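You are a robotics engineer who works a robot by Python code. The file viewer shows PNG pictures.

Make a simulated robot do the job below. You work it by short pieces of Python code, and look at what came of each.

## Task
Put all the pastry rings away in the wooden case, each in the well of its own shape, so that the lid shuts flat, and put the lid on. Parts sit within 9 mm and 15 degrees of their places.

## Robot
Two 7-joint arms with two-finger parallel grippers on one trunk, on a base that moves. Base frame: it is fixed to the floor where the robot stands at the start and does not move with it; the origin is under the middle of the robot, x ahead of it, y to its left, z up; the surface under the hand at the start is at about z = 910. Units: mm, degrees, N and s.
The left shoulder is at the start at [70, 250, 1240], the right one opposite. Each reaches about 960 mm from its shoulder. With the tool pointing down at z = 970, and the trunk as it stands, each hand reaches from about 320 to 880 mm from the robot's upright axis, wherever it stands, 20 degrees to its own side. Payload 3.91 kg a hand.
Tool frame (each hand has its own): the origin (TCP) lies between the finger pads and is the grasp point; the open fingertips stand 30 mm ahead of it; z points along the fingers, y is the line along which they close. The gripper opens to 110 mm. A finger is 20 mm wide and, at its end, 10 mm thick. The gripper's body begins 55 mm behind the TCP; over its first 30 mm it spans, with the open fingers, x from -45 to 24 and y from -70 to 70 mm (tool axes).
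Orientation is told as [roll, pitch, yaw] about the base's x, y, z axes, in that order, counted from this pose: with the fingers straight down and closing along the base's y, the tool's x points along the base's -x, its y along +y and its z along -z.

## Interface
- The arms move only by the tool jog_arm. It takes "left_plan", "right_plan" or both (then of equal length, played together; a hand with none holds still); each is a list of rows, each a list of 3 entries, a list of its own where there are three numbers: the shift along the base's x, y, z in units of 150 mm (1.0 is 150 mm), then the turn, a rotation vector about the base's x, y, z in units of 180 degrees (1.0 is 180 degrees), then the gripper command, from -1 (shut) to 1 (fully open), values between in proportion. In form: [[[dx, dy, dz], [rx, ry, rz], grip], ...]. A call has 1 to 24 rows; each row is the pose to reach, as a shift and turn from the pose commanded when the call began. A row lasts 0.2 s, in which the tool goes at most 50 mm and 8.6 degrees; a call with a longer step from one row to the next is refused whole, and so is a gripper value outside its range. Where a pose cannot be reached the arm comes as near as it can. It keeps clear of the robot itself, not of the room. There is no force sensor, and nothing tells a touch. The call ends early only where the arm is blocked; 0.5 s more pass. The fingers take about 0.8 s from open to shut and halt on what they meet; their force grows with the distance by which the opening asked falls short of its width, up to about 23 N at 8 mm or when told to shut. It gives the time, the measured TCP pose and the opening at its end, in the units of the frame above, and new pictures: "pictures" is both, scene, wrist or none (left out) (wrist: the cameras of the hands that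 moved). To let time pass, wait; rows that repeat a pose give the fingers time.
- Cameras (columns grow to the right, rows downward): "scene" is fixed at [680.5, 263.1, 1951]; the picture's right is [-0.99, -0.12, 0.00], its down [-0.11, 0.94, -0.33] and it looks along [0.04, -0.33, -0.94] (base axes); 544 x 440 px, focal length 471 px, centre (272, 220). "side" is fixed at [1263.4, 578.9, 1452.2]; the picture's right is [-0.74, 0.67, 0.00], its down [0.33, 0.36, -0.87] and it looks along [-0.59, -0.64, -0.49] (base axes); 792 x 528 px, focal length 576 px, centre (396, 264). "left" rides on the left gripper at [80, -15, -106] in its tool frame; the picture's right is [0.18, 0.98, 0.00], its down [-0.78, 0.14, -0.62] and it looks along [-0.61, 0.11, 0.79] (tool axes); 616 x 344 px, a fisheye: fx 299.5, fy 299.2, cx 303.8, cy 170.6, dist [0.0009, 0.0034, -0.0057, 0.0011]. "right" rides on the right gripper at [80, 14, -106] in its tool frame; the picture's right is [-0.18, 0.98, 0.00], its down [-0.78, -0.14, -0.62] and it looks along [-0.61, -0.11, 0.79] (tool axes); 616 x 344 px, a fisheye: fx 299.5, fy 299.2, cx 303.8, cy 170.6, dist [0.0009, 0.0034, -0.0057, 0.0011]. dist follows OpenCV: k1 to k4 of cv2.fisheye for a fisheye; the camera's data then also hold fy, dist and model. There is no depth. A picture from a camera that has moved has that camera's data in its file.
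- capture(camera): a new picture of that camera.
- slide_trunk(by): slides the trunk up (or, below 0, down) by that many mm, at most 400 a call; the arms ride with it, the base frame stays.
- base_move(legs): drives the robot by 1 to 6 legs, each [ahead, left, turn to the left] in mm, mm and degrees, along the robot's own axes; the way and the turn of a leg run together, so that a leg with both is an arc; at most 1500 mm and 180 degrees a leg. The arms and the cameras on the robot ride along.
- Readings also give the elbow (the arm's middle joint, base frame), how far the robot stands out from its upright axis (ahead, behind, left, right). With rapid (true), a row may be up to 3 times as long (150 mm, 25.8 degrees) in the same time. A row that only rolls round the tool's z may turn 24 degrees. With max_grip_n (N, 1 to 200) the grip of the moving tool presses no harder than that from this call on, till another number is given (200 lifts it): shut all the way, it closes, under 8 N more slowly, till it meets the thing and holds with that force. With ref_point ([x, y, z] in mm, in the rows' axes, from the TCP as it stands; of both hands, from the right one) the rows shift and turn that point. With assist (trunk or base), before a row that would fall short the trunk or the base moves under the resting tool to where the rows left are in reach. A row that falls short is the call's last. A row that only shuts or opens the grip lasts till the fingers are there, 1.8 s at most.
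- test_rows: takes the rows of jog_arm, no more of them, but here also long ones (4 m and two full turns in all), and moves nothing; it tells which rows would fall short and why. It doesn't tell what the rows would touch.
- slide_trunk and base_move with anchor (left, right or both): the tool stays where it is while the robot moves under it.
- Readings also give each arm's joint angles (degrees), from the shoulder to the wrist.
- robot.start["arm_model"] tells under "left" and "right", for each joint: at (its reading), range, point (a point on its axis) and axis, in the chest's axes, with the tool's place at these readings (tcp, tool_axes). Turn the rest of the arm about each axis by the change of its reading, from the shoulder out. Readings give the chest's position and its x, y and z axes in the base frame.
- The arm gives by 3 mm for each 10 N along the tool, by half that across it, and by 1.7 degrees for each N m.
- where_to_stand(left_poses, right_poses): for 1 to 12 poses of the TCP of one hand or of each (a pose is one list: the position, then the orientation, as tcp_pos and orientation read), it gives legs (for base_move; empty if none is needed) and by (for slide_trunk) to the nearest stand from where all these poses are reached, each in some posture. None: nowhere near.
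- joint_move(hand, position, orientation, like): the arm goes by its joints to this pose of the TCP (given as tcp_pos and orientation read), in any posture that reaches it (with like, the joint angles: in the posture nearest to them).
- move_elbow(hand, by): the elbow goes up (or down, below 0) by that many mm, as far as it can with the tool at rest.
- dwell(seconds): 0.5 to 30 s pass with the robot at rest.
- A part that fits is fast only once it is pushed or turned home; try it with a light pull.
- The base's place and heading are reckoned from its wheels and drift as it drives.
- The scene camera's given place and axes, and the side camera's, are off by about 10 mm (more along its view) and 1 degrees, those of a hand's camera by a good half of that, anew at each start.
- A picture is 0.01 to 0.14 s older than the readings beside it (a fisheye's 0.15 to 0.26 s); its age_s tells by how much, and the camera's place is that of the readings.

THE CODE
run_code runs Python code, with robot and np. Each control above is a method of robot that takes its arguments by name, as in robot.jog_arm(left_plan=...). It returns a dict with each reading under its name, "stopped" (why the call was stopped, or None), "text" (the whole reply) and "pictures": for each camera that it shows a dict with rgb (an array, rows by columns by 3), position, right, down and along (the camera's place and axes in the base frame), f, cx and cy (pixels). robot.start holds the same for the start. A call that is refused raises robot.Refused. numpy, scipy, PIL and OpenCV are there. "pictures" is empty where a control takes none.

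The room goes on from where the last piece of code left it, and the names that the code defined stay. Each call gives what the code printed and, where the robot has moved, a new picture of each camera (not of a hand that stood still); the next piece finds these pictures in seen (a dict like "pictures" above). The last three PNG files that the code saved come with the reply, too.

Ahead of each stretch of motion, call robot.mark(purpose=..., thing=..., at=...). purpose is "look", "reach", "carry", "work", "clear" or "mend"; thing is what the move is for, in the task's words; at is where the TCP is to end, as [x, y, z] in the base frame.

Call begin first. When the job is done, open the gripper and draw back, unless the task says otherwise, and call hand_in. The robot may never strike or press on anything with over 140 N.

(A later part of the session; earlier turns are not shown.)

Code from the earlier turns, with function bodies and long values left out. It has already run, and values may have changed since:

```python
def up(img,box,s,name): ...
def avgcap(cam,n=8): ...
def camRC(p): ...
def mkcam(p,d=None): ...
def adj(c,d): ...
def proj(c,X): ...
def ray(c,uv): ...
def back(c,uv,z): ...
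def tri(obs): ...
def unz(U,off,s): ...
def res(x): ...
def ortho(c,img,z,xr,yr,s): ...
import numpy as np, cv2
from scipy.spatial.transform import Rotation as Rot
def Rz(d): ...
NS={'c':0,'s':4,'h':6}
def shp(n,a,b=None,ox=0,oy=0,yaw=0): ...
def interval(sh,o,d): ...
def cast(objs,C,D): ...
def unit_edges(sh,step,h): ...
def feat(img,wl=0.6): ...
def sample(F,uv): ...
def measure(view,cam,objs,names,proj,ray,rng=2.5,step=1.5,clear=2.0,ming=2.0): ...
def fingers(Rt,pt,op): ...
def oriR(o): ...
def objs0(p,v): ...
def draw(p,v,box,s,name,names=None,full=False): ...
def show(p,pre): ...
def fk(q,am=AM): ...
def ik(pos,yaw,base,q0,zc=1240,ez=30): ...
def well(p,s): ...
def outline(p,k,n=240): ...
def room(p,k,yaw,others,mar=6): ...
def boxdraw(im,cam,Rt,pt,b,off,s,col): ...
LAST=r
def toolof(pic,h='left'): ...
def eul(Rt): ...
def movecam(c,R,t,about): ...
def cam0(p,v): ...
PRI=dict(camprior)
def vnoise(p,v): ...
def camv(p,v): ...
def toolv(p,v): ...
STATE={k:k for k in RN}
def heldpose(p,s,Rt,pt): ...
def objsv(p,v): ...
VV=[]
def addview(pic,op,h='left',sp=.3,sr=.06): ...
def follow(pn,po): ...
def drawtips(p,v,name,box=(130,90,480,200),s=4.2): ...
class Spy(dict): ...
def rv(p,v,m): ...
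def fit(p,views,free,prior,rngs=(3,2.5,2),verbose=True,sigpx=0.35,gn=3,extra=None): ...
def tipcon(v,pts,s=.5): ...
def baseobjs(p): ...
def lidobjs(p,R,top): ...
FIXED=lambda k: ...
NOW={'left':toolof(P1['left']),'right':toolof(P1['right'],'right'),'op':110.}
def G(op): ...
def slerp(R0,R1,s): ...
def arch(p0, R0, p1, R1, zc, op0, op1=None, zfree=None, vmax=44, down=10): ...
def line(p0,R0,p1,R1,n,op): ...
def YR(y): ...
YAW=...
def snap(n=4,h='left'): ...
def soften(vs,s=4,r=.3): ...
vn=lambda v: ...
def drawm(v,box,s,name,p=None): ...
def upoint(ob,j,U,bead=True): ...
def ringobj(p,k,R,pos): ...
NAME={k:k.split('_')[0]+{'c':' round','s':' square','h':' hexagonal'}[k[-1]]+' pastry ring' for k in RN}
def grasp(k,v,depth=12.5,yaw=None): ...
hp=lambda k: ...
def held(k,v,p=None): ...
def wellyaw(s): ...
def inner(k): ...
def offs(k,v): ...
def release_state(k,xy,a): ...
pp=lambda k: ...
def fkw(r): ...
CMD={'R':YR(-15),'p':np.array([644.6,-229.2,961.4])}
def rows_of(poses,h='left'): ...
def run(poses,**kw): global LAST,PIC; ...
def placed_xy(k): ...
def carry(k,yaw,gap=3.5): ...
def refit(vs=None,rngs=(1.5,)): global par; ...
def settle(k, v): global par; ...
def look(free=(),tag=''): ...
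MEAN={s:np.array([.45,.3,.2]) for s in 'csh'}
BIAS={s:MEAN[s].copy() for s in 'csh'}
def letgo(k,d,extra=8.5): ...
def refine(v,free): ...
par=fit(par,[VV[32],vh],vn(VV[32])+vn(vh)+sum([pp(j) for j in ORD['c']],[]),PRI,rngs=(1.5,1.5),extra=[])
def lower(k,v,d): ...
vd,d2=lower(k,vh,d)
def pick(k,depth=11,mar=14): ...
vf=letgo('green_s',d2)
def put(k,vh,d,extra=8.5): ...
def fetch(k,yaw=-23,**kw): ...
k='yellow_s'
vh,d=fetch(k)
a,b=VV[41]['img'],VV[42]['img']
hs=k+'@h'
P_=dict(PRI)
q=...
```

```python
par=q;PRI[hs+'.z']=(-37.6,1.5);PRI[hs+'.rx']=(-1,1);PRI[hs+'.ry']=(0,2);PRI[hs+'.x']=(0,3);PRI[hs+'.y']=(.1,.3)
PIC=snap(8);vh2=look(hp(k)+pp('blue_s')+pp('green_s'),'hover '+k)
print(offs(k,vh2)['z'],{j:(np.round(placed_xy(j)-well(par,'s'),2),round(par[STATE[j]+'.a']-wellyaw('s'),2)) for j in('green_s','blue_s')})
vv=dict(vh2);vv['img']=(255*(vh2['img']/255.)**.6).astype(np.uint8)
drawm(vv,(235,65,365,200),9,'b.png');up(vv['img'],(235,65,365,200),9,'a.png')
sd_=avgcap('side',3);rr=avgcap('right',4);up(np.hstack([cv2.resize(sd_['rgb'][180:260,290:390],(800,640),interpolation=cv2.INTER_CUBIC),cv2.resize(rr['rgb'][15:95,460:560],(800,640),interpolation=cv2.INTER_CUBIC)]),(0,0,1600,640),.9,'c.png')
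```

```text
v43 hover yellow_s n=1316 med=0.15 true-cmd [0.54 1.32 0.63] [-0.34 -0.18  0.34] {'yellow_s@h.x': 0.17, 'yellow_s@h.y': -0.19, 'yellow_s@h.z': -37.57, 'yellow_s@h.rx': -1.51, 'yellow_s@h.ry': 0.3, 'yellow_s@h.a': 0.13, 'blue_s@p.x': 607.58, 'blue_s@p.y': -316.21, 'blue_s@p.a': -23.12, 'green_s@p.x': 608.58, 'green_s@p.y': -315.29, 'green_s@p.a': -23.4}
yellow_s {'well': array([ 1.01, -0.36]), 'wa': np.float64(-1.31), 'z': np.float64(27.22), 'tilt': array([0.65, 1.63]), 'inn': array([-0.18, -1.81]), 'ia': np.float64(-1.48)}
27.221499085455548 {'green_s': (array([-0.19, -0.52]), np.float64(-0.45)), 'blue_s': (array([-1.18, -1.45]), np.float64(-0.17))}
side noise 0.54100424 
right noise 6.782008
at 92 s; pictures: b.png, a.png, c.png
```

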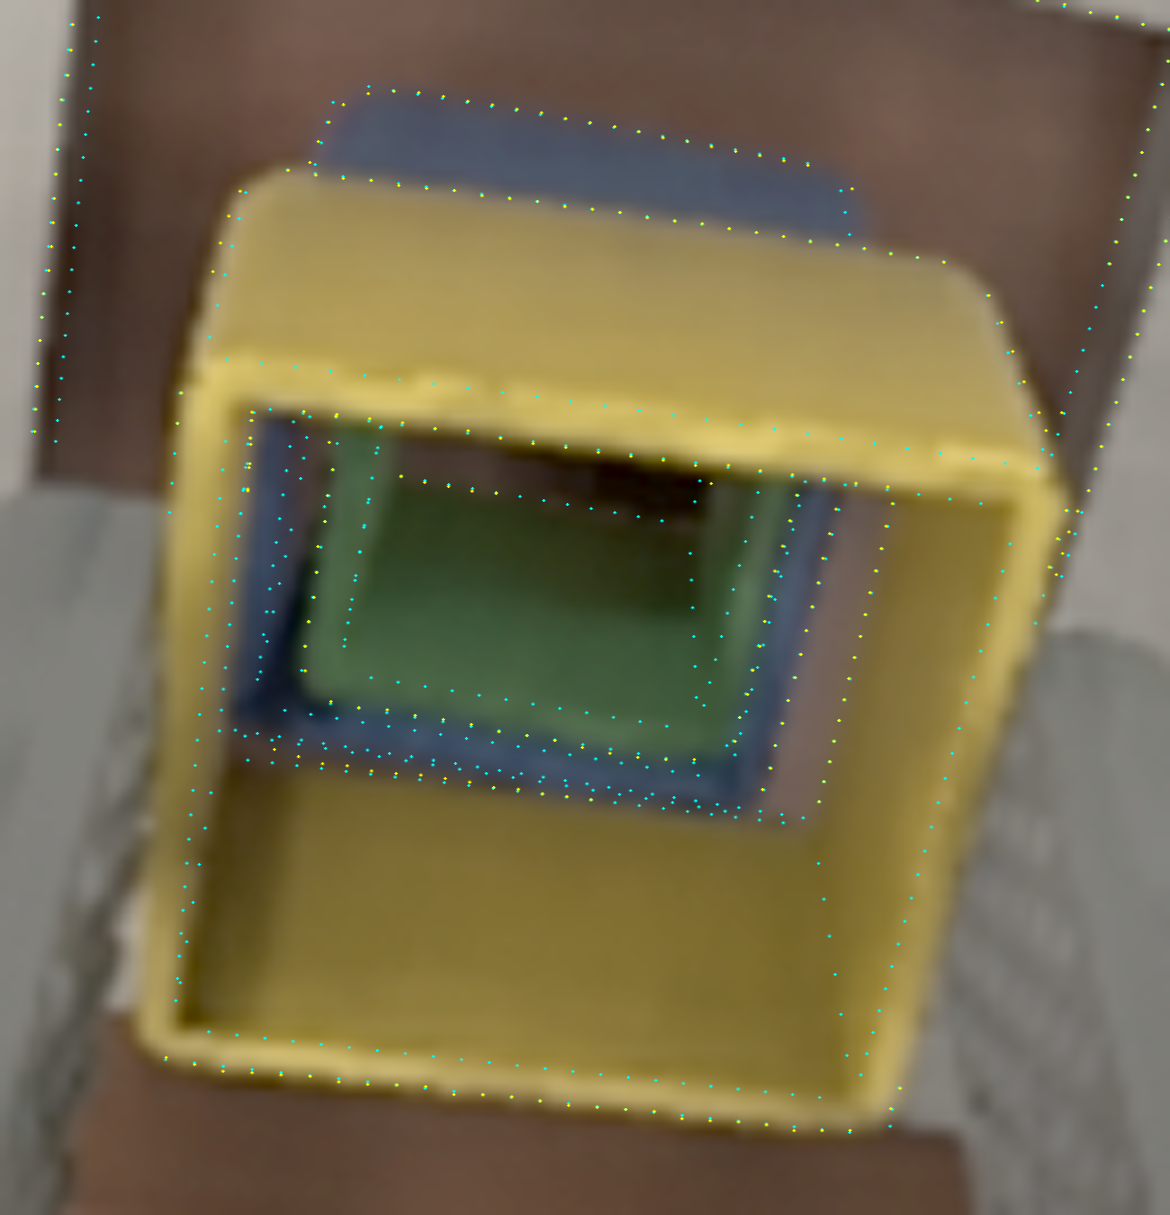

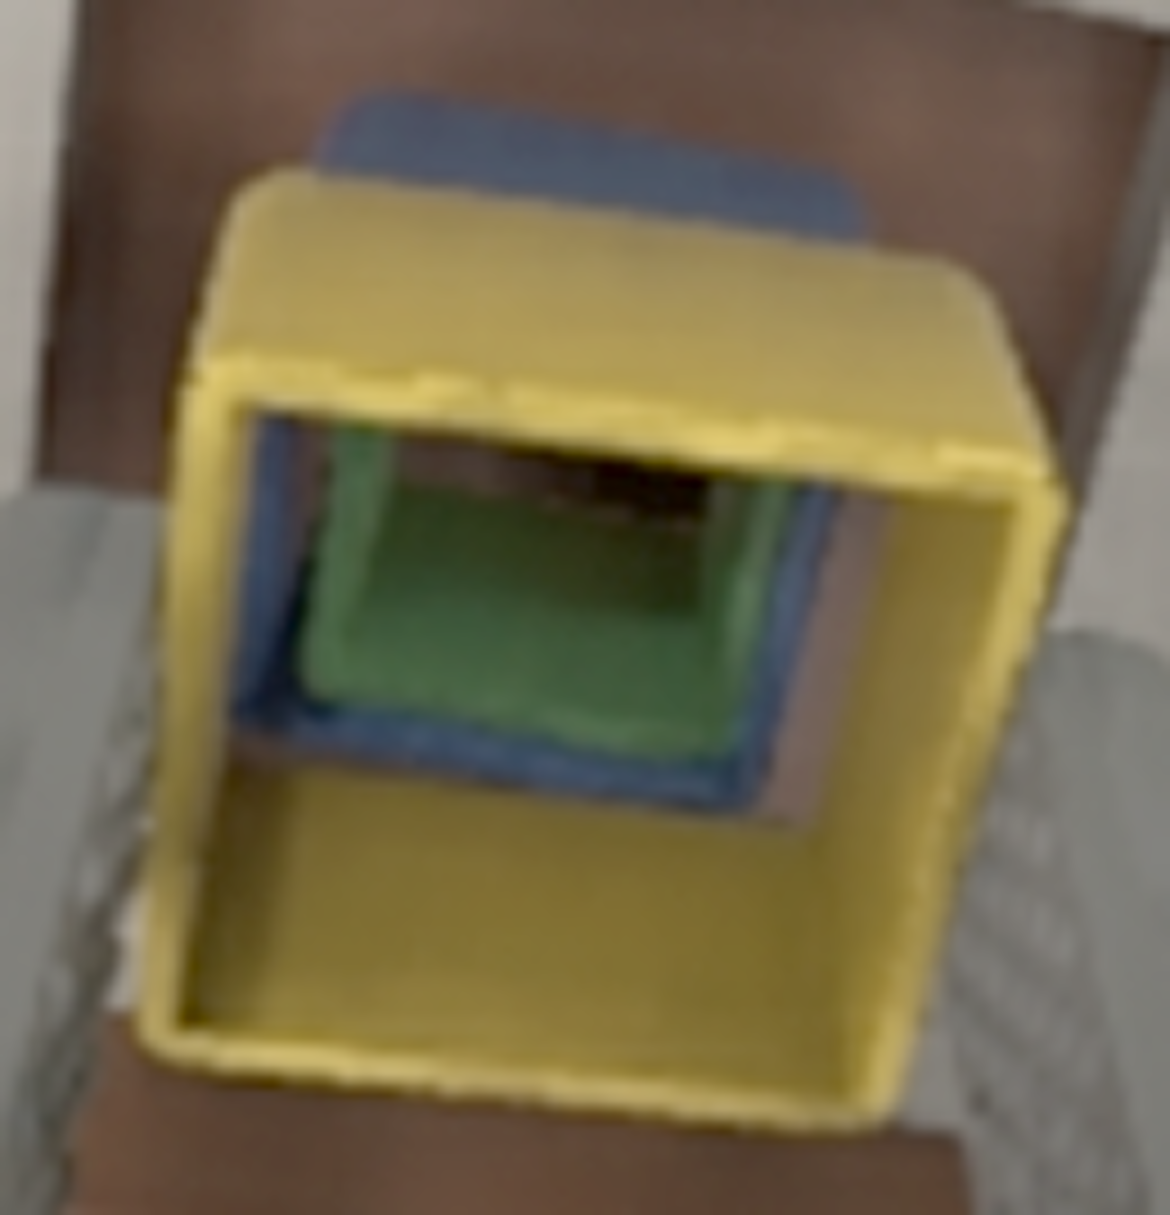

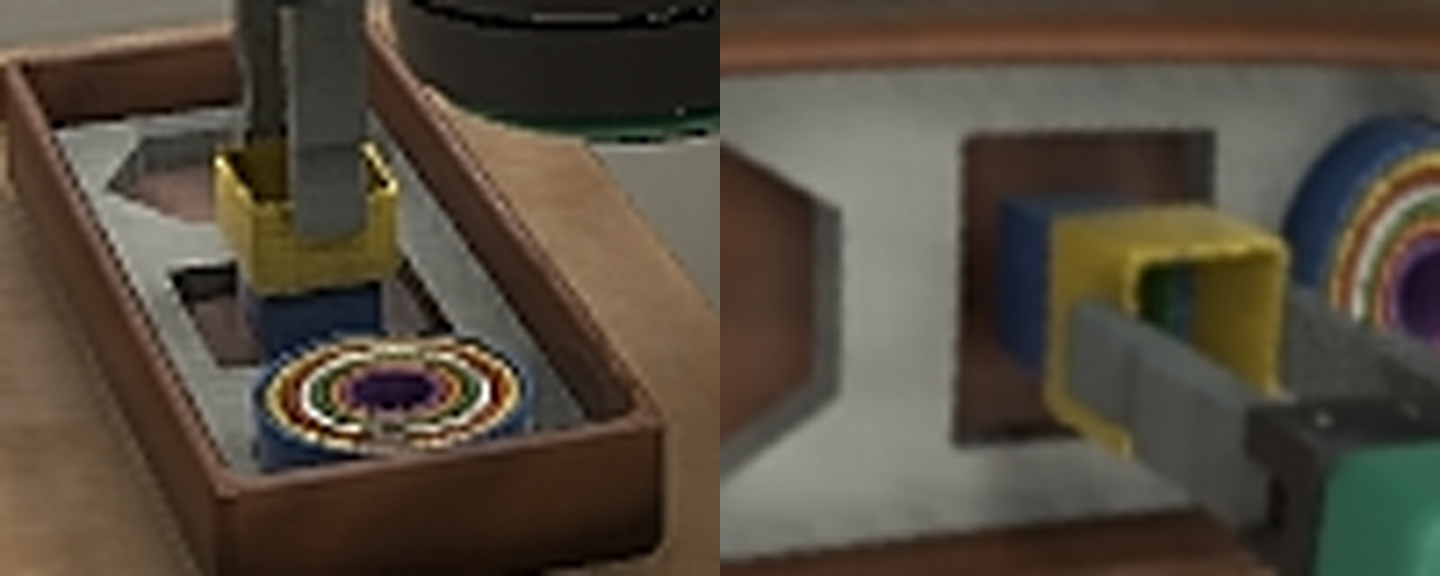

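```python
R0,p0=CMD['R'],CMD['p'].copy();R1=Rz(-1.0)@R0;tgt=p0+[.2,-.3,4.5]
robot.mark(purpose='mend',thing=NAME[k],at=tgt.round().tolist())
run([(p0+[0,0,3.5],R0,NOW['cmd']),(tgt,R1,NOW['cmd'])])
par['blue_s@p.y']+=.6;PRI[hs+'.rx']=(-1,1)
vh=look(hp(k)+pp('blue_s')+pp('green_s'),'hover '+k);d=offs(k,vh)
print({j:(np.round(placed_xy(j)-well(par,'s'),2),round(par[STATE[j]+'.a']-wellyaw('s'),2)) for j in('green_s','blue_s')})
vv=dict(vh);vv['img']=(255*(vh['img']/255.)**.6).astype(np.uint8);drawm(vv,(235,65,365,200),9,'b.png')
```

```text
rows 2 t 93.2 open 43.5 elbow [767.5, 23.3, 1200.7] q [84.2, -7.1, -92.1, 86.5, -95.6, 88.2, -84.1]
  v44 hover yellow_s n=1331 med=0.15 true-cmd [ 0.62  1.69 -3.84] [0.1  0.12 0.4 ] {'yellow_s@h.x': 0.15, 'yellow_s@h.y': -0.42, 'yellow_s@h.z': -37.2, 'yellow_s@h.rx': -2.3, 'yellow_s@h.ry': 0.34, 'yellow_s@h.a': 0.13, 'blue_s@p.x': 607.78, 'blue_s@p.y': -314.79, 'blue_s@p.a': -22.61, 'green_s@p.x': 608.76, 'green_s@p.y': -314.36, 'green_s@p.a': -23.24}
yellow_s {'well': array([ 1.2 , -0.45]), 'wa': np.float64(-0.37), 'z': np.float64(27.63), 'tilt': array([1.32, 1.89]), 'inn': array([ 0.21, -0.47]), 'ia': np.float64(-0.03)}
{'green_s': (array([-0. ,  0.4]), np.float64(-0.29)), 'blue_s': (array([-0.99, -0.02]), np.float64(0.34))}
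at 93 s; pictures: scene, side, b.png
```

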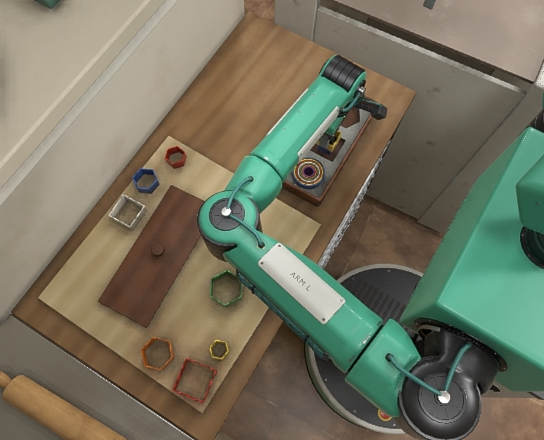

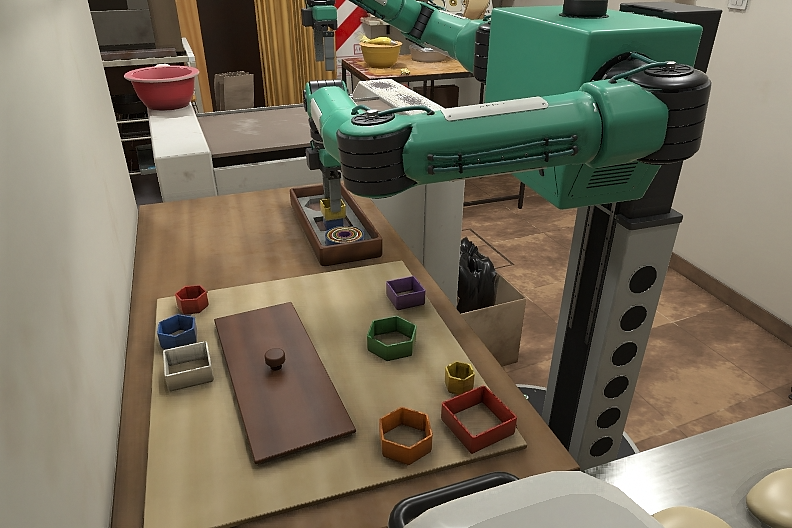

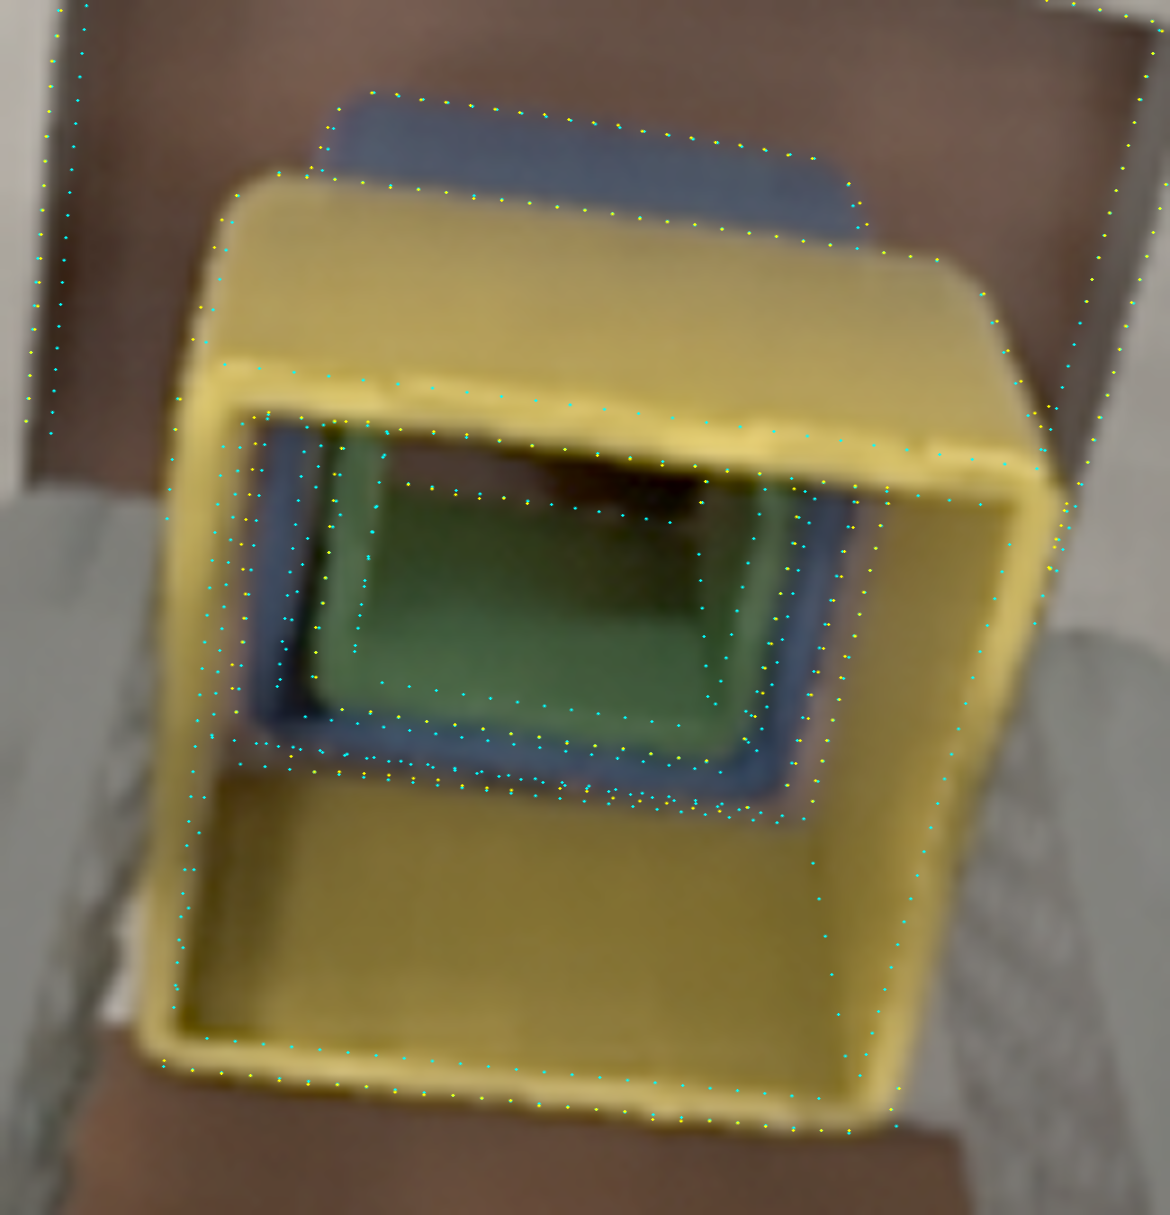

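```python
MEAN['s']=np.array([.35,.9,-1.5]);BIAS['s']=np.array([.35,.8,-1.5])
PRI[hs+'.z']=(par[hs+'.z'],1);PRI[hs+'.rx']=(par[hs+'.rx'],1.5);PRI[hs+'.y']=(par[hs+'.y'],.5)
d['well']=d['well']-[.3,.4]
vd,d2=lower(k,vh,d);drawm(vd,(170,10,430,230),4.5,'a.png')
```

```text
rows 5 t 94.5 open 43.5 elbow [765.2, 22.5, 1185.7] q [82.4, -7.5, -94.3, 85.3, -97.5, 86.4, -85.1]
  v45 down yellow_s n=1204 med=0.13 true-cmd [ 0.05 -0.08 -0.51] [ 0.34 -0.16 -0.15] {'yellow_s@h.x': 0.38, 'yellow_s@h.y': -0.24, 'yellow_s@h.z': -37.7, 'yellow_s@h.rx': -2.25, 'yellow_s@h.ry': -0.03, 'yellow_s@h.a': 0.29, 'blue_s@p.x': 607.92, 'blue_s@p.y': -314.76, 'blue_s@p.a': -22.67}
yellow_s {'well': array([0.2 , 1.27]), 'wa': np.float64(0.4), 'z': np.float64(0.7), 'tilt': array([0.75, 1.74]), 'inn': array([-0.64,  1.27]), 'ia': np.float64(0.67)}
  slip 0.5 near True
at 95 s; pictures: scene, left, side, a.png
```

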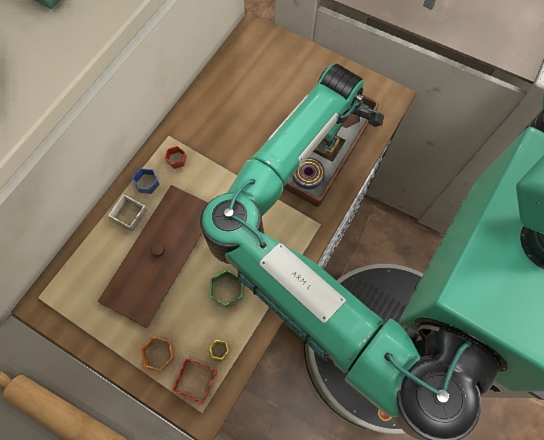

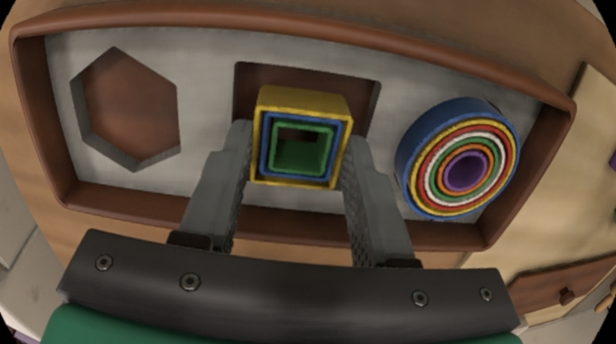

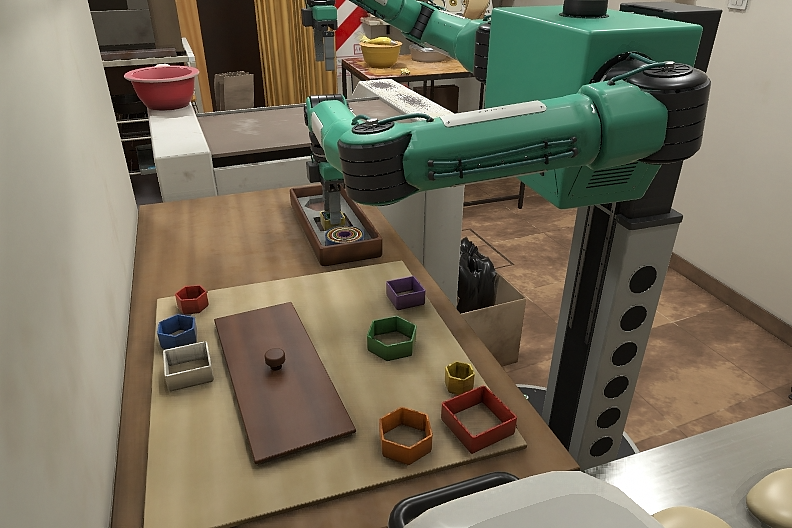

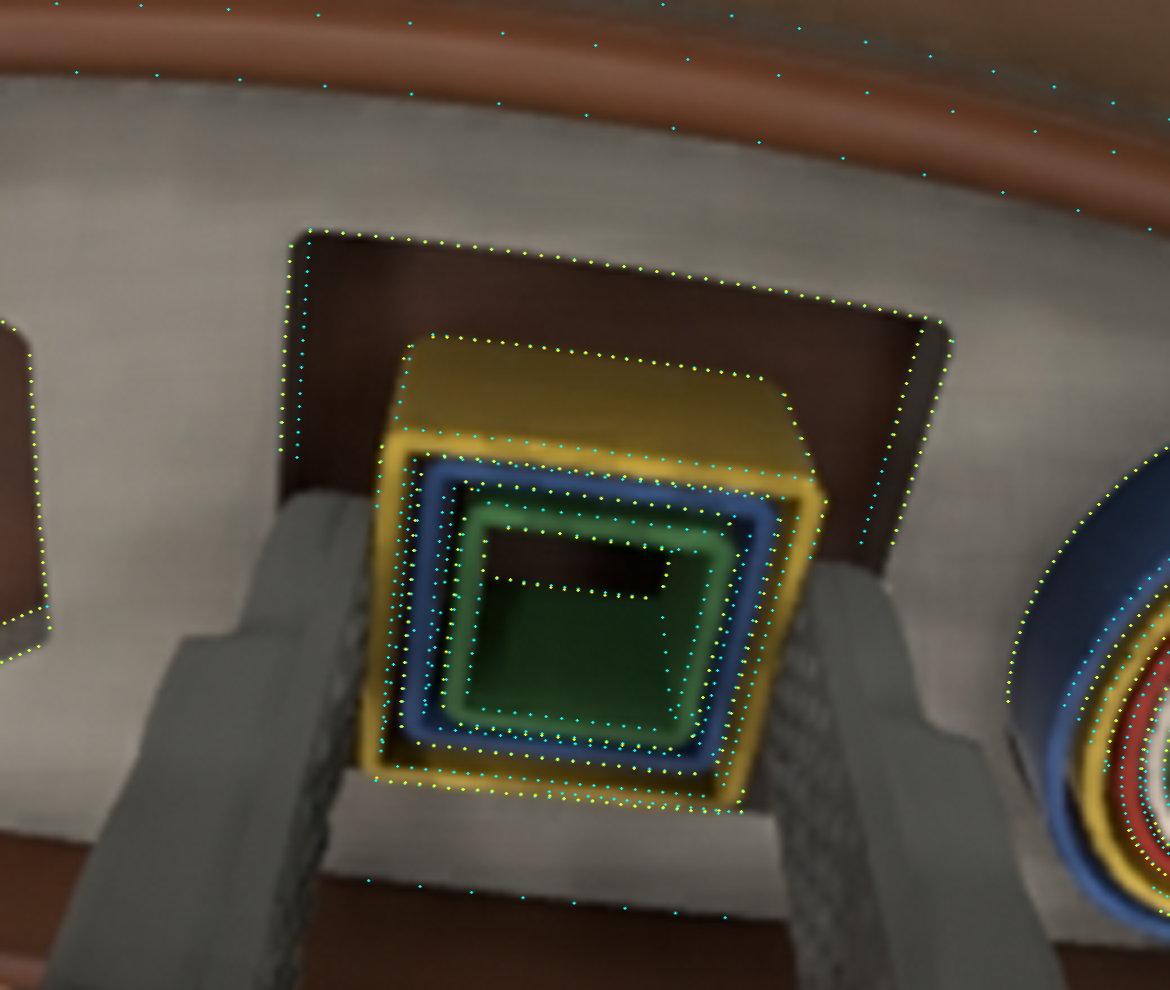

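```python
vf=letgo(k,d2);drawm(vf,(170,10,430,230),4.5,'a.png')
def ringres(v,k):
    m=np.concatenate([np.full(len(e['U']),e['k']==k) for e in v['_M']]);return int(m.sum()),np.round(np.percentile(abs(v['_r'][m]),[50,90]),2)
def fetch(k,yaw=-23,gap=5,depth=13,**kw):
    vg=pick(k,depth=depth,**kw);print('  ring edges',ringres(vg,k));b={n:par[n] for n in hp(k)}
    vh=carry(k,yaw,gap=gap);print('  ring edges',ringres(vh,k),'moved in hand',round(max(abs(par[n]-b[n]) for n in b),2))
    d=settle(k,vh);drawm(vh,(170,10,430,230),4.5,'b.png');return vh,d
MEAN['s']=np.array([.3,.6,-.8]);BIAS['s']=np.array([.3,.6,-.8])
k='purple_s';vh,d=fetch(k)
```

```text
rows 1 t 95.1 open 50.4 elbow [763.0, 23.3, 1182.9] q [82.2, -7.4, -94.4, 85.3, -97.5, 86.3, -85.1]
  v46 free yellow_s n=1214 med=0.14 true-cmd [ 0.34  0.43 -2.82] [ 0.47 -0.1  -0.13] {'yellow_s@p.x': 608.75, 'yellow_s@p.y': -315.91, 'yellow_s@p.a': -23.32, 'blue_s@p.x': 607.92, 'blue_s@p.y': -314.75, 'blue_s@p.a': -22.79}
  off centre [-0.01 -1.15] -0.37
rows 15 t 98.9 open 51.3 elbow [826.9, 338.8, 1180.9] q [80.0, 39.8, -94.9, 129.6, -103.2, 86.5, -85.5]
  v47 grasp purple_s n=558 med=0.17 true-cmd [-0.73  0.69 -1.88] [ 0.15 -0.14  0.05] {'purple_s@h.x': 0.95, 'purple_s@h.y': 0.02, 'purple_s@h.z': -30.14, 'purple_s@h.rx': -0.36, 'purple_s@h.ry': 0.09, 'purple_s@h.a': 0.33}
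  bottom over board -0.26
  ring edges (97, array([0.14, 0.42]))
rows 12 t 101.8 open 51.3 elbow [762.8, 24.0, 1198.5] q [84.3, -7.2, -92.5, 86.3, -95.6, 87.8, -84.6]
  v48 hover purple_s n=1427 med=0.15 true-cmd [ 0.05  0.82 -2.43] [ 0.07 -0.05 -0.06] {'purple_s@h.x': 0.88, 'purple_s@h.y': 0.14, 'purple_s@h.z': -29.67, 'purple_s@h.rx': -0.13, 'purple_s@h.ry': 0.12, 'purple_s@h.a': 0.41}
  ring edges (173, array([0.15, 0.7 ])) moved in hand 0.47
purple_s {'well': array([0.16, 0.7 ]), 'wa': np.float64(0.19), 'z': np.float64(31.26), 'tilt': array([ 0.07, -0.  ]), 'inn': array([ 0.15, -0.45]), 'ia': np.float64(-0.18)}
at 102 s; pictures: scene, left, side, a.png, b.png
```

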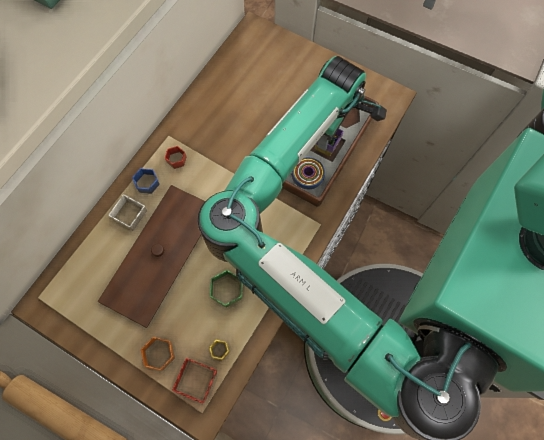

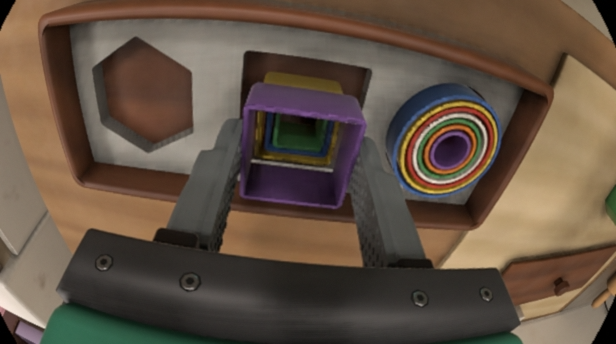

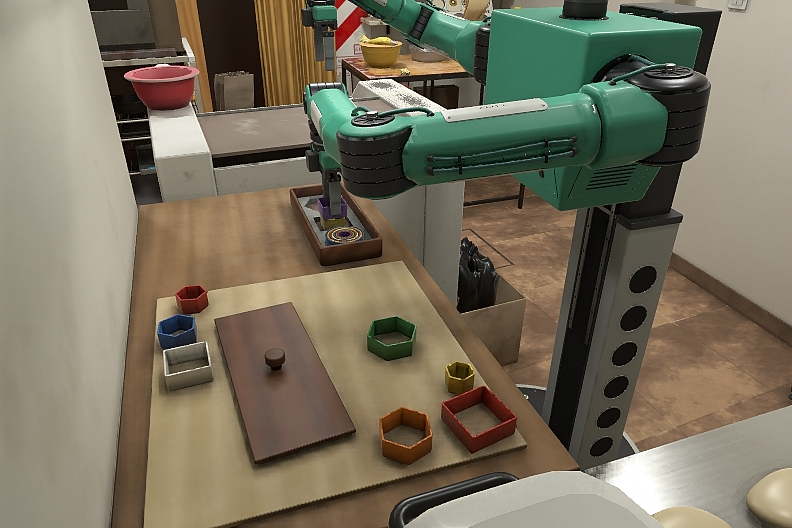

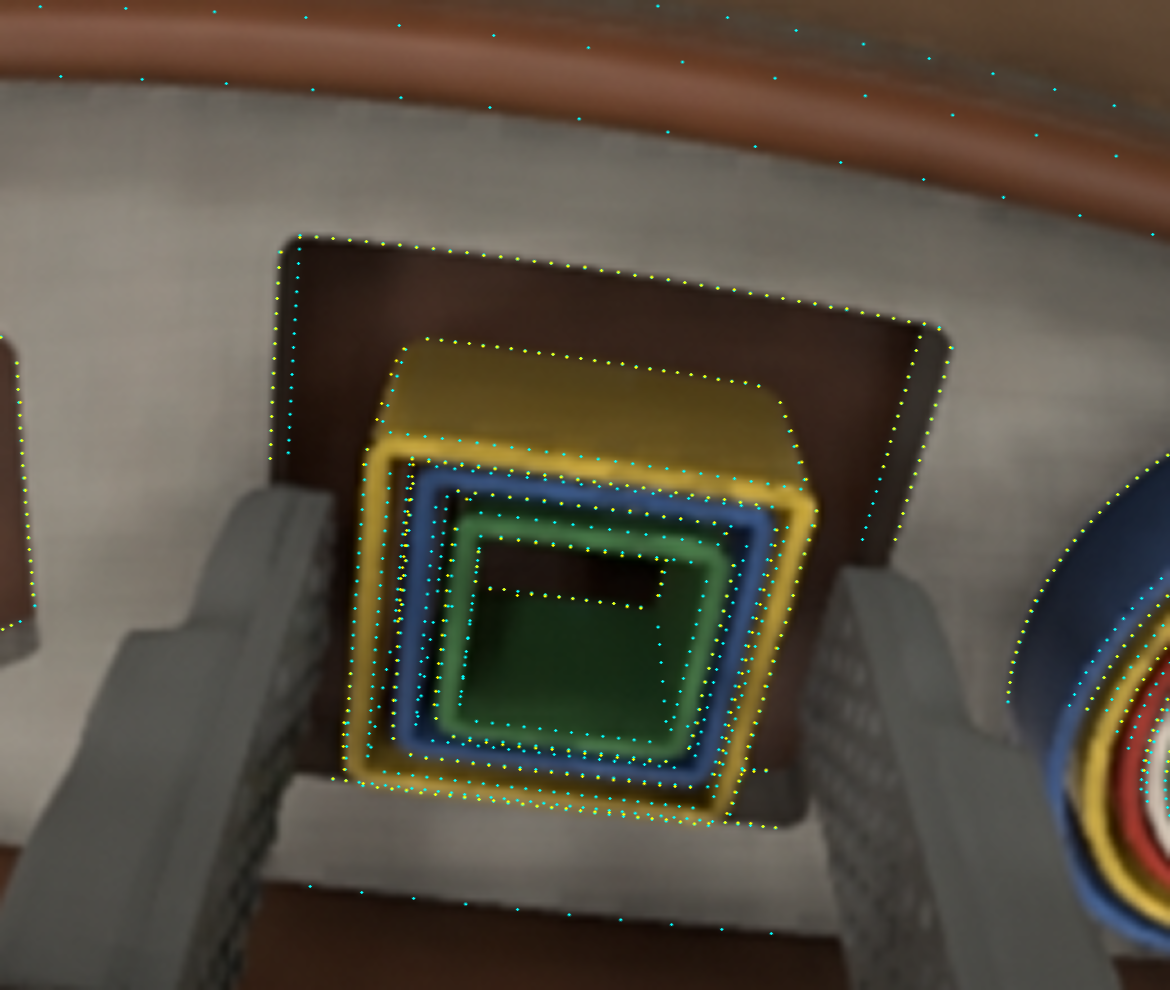

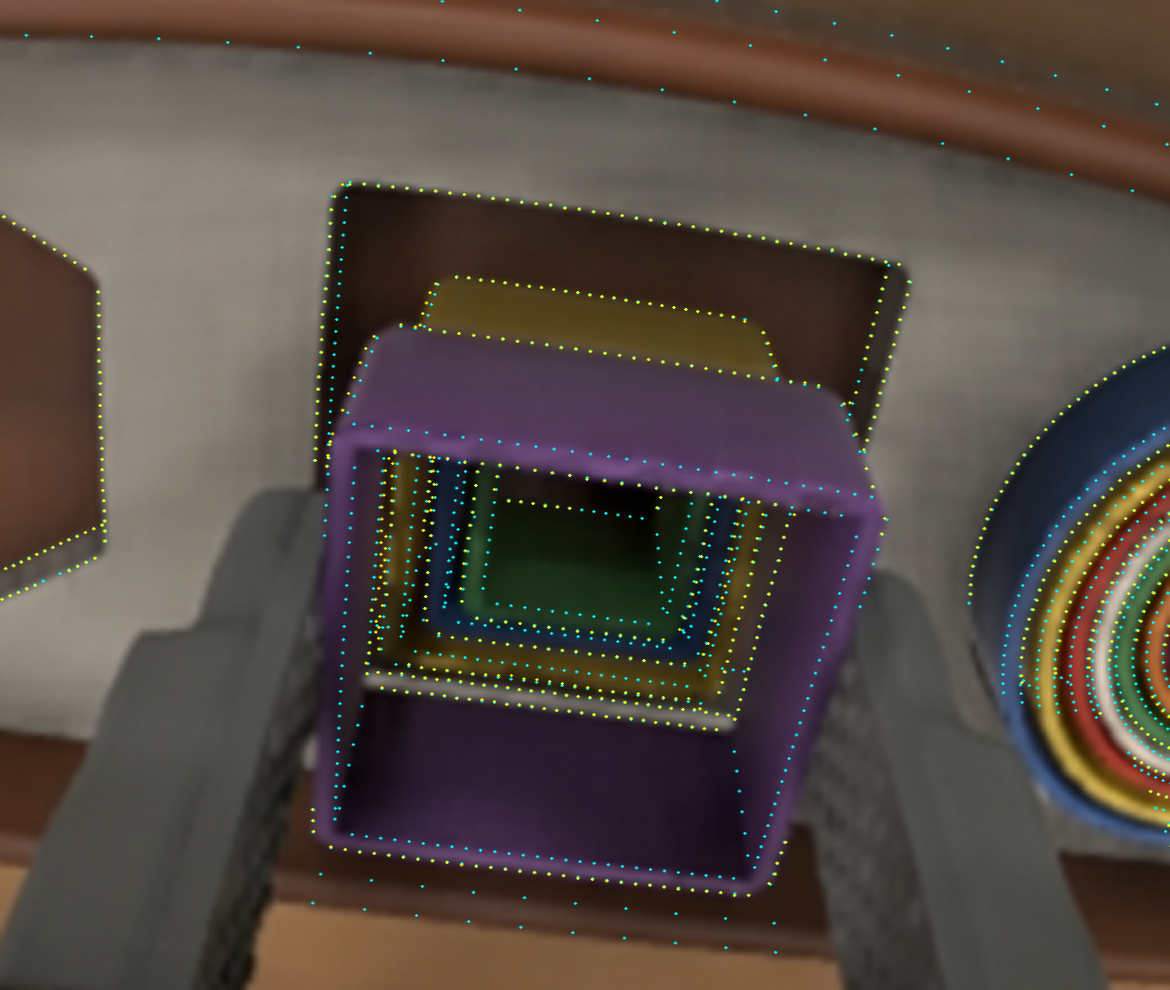

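```python
put(k,vh,d)
k='white_s';vh,d=fetch(k)
```

```text
rows 5 t 103.1 open 51.3 elbow [766.2, 25.2, 1181.8] q [82.1, -7.3, -94.9, 85.4, -97.7, 85.7, -85.0]
  v49 down purple_s n=1268 med=0.13 true-cmd [ 1.04  0.83 -0.83] [ 0.13  0.06 -0.23] {'purple_s@h.x': 0.87, 'purple_s@h.y': 0.09, 'purple_s@h.z': -29.71, 'purple_s@h.rx': -0.28, 'purple_s@h.ry': 0.38, 'purple_s@h.a': 0.29, 'yellow_s@p.x': 608.96, 'yellow_s@p.y': -315.7, 'yellow_s@p.a': -23.09}
purple_s {'well': array([-0.56, -0.19]), 'wa': np.float64(0.31), 'z': np.float64(-0.18), 'tilt': array([ 0.51, -0.02]), 'inn': array([-0.36, -1.12]), 'ia': np.float64(0.17)}
  slip 0.29 near True
rows 1 t 103.7 open 58.1 elbow [764.0, 26.1, 1180.6] q [82.1, -7.4, -94.9, 85.3, -97.7, 85.6, -85.0]
  v50 free purple_s n=1240 med=0.14 true-cmd [ 0.68  0.76 -0.9 ] [ 0.17 -0.13 -0.21] {'purple_s@p.x': 609.26, 'purple_s@p.y': -314.68, 'purple_s@p.a': -23.18, 'yellow_s@p.x': 608.93, 'yellow_s@p.y': -315.71, 'yellow_s@p.a': -23.14}
  off centre [0.49 0.08] -0.22
rows 19 t 108.3 open 59.2 elbow [839.2, 236.5, 1192.3] q [83.4, 25.7, -90.8, 60.4, -93.8, 84.0, -141.2]
  v51 grasp white_s n=417 med=0.16 true-cmd [ 0.18 -0.03 -1.11] [ 0.45 -0.05 -0.2 ] {'white_s@h.x': 0.24, 'white_s@h.y': 0.04, 'white_s@h.z': -30.76, 'white_s@h.rx': -0.39, 'white_s@h.ry': -0.0, 'white_s@h.a': 0.05}
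  bottom over board -0.1
  ring edges (153, array([0.14, 0.29]))
rows 16 t 111.8 open 59.2 elbow [766.0, 26.0, 1199.2] q [84.2, -7.0, -92.1, 86.3, -95.6, 88.1, -84.7]
  v52 hover white_s n=1016 med=0.61 true-cmd [ 2.5  -0.85 -0.95] [ 1.92  0.28 -0.77] {'white_s@h.x': -0.33, 'white_s@h.y': 0.09, 'white_s@h.z': -31.06, 'white_s@h.rx': -0.3, 'white_s@h.ry': 0.54, 'white_s@h.a': 0.24}
  ring edges (51, array([0.15, 0.35])) moved in hand 0.57
white_s {'well': array([-1.53, -0.67]), 'wa': np.float64(0.79), 'z': np.float64(32.55), 'tilt': array([ 0.85, -1.89]), 'inn': array([-1.04, -0.59]), 'ia': np.float64(0.56)}
at 112 s; pictures: scene, left, side, a.png, b.png
```

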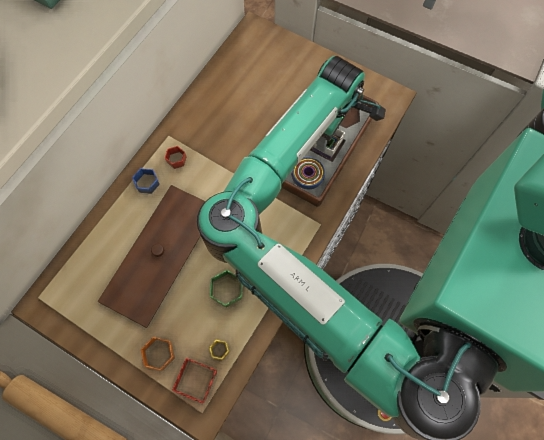

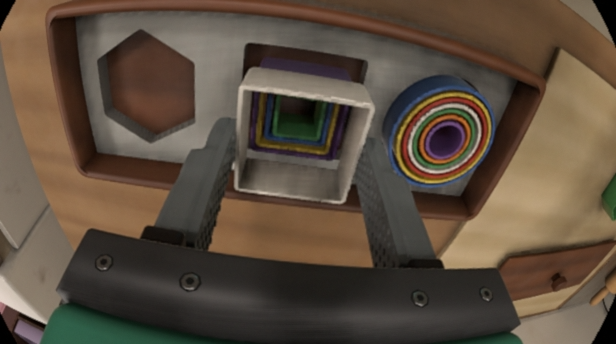

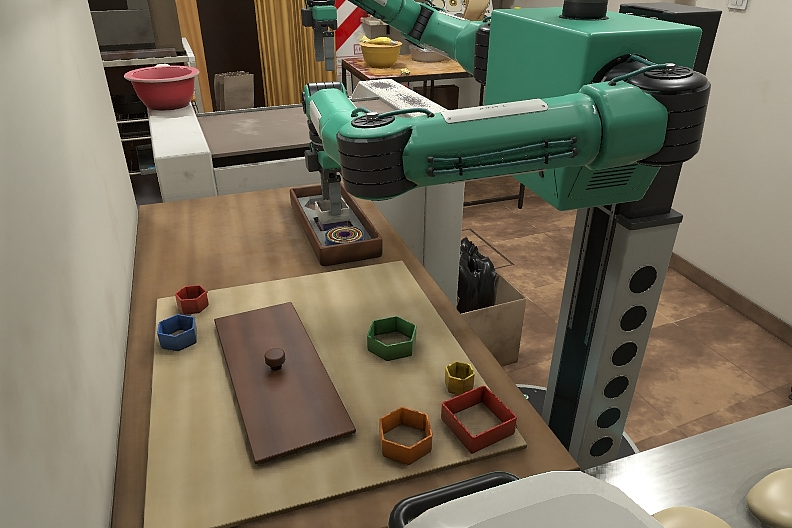

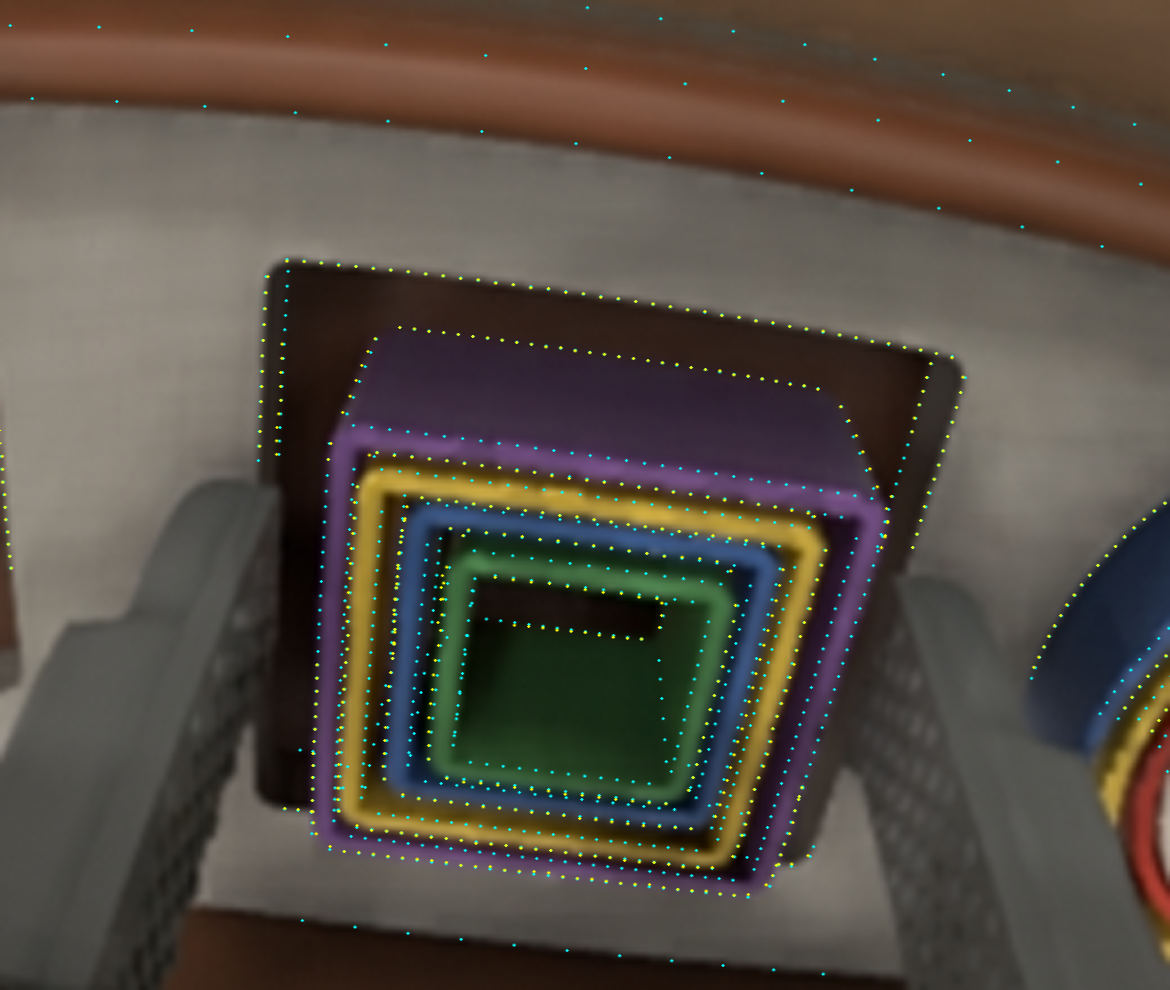

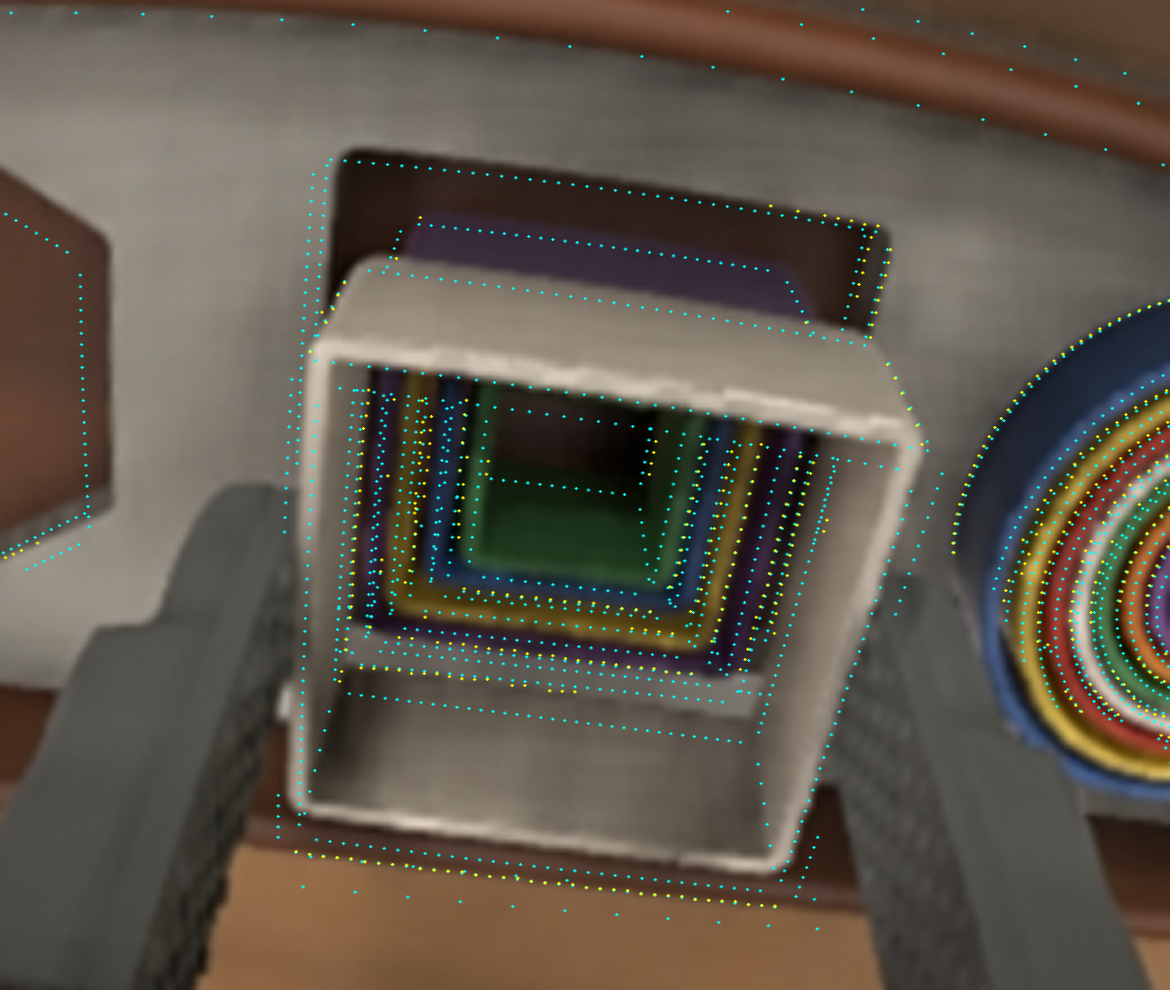

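```python
def wide(v,k):
    global par
    hs=k+'@h';i=v['id'];best=None;names=list(v['names']);v['names']=['plate','brd','lid','blue_c']
    for dz in(-5,0,5,9):
        q=dict(par)
        for j in range(6): q[f'{i}.n{j}']=(v['cmd'][1][j]-v['tool'][1][j]+(.3,.6,dz)[j]) if j<3 else 0
        q=fit(q,[v],vn(v),soften([v],4,.25),rngs=(6,4,3,2,1.5),extra=[],verbose=False);s=(abs(v['_r'])<.4).sum()
        if best is None or s>best[0]: best=(s,q)
    par=best[1];best=None;v['names']=[k];P_=dict(PRI);P_.update({hs+'.ry':(0,3),hs+'.x':(0,4),hs+'.z':(-33,5),hs+'.rx':(-.3,2),hs+'.y':(.1,.5)});z0=par[hs+'.z'];a0=PRI[hs+'.a'][0]
    for dz in(0,-3,-6,-9):
        q=dict(par);q.update({hs+'.x':.3,hs+'.z':z0+dz,hs+'.ry':0,hs+'.rx':-.3,hs+'.a':a0,hs+'.y':.1})
        q=fit(q,[v],hp(k),P_,rngs=(4,3,2,1.5),extra=[],verbose=False);s=(abs(v['_r'])<.4).sum();print(dz,s,[round(q[n],2) for n in hp(k)])
        if best is None or s>best[0]: best=(s,q)
    par=best[1];v['names']=names
    for n in hp(k): PRI[n]=(par[n],P_[n][1]/2) if n in P_ else PRI[n]
    PRI.update(soften([v],4,.3))
    par=fit(par,[v],vn(v)+hp(k)+(pp(inner(k)) if inner(k) else []),PRI,rngs=(2,1.5),extra=[])
    Rt,pt=toolv(par,v);print('true-cmd',np.round(pt-v['cmd'][1],2),np.round(Rot.from_matrix(Rt@v['cmd'][0].T).as_rotvec(degrees=True),2),{n:round(par[n],2) for n in hp(k)},ringres(v,k))
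    return offs(k,v)
d=wide(vh,k);print(np.round(placed_xy('purple_s')-well(par,'s'),2),par['purple_s@p.a'],LAST['chest position'],LAST['left_tcp_pos'],CMD['p'])
drawm(vh,(0,0,616,260),2.4,'a.png');drawm(vh,(215,35,395,215),6.5,'b.png')
```

```text
0 127 [np.float64(-0.01), np.float64(0.22), np.float64(-38.77), np.float64(1.06), np.float64(-4.7), np.float64(0.34)]
-3 150 [np.float64(0.21), np.float64(0.34), np.float64(-37.97), np.float64(0.85), np.float64(0.24), np.float64(0.19)]
-6 152 [np.float64(0.21), np.float64(0.34), np.float64(-37.97), np.float64(0.82), np.float64(0.24), np.float64(0.18)]
-9 151 [np.float64(0.21), np.float64(0.34), np.float64(-37.97), np.float64(0.83), np.float64(0.25), np.float64(0.19)]
v52 n=1548 med=0.16
true-cmd [ 1.48 -0.08  5.21] [ 0.2   0.   -0.21] {'white_s@h.x': np.float64(0.22), 'white_s@h.y': np.float64(0.35), 'white_s@h.z': np.float64(-37.98), 'white_s@h.rx': np.float64(0.87), 'white_s@h.ry': np.float64(0.24), 'white_s@h.a': np.float64(0.2)} (199, array([0.21, 0.66]))
white_s {'well': array([-1.84, -0.17]), 'wa': np.float64(0.19), 'z': np.float64(31.32), 'tilt': array([-0.12, -1.09]), 'inn': array([-1.59, -0.03]), 'ia': np.float64(0.02)}
[0.25 0.14] -23.127078876818928 [274.4, 51.9, 1237.2] [609.4, -313.0, 990.2] [ 608.76526589 -315.13389838  992.72050677]
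at 112 s; pictures: a.png, b.png
```

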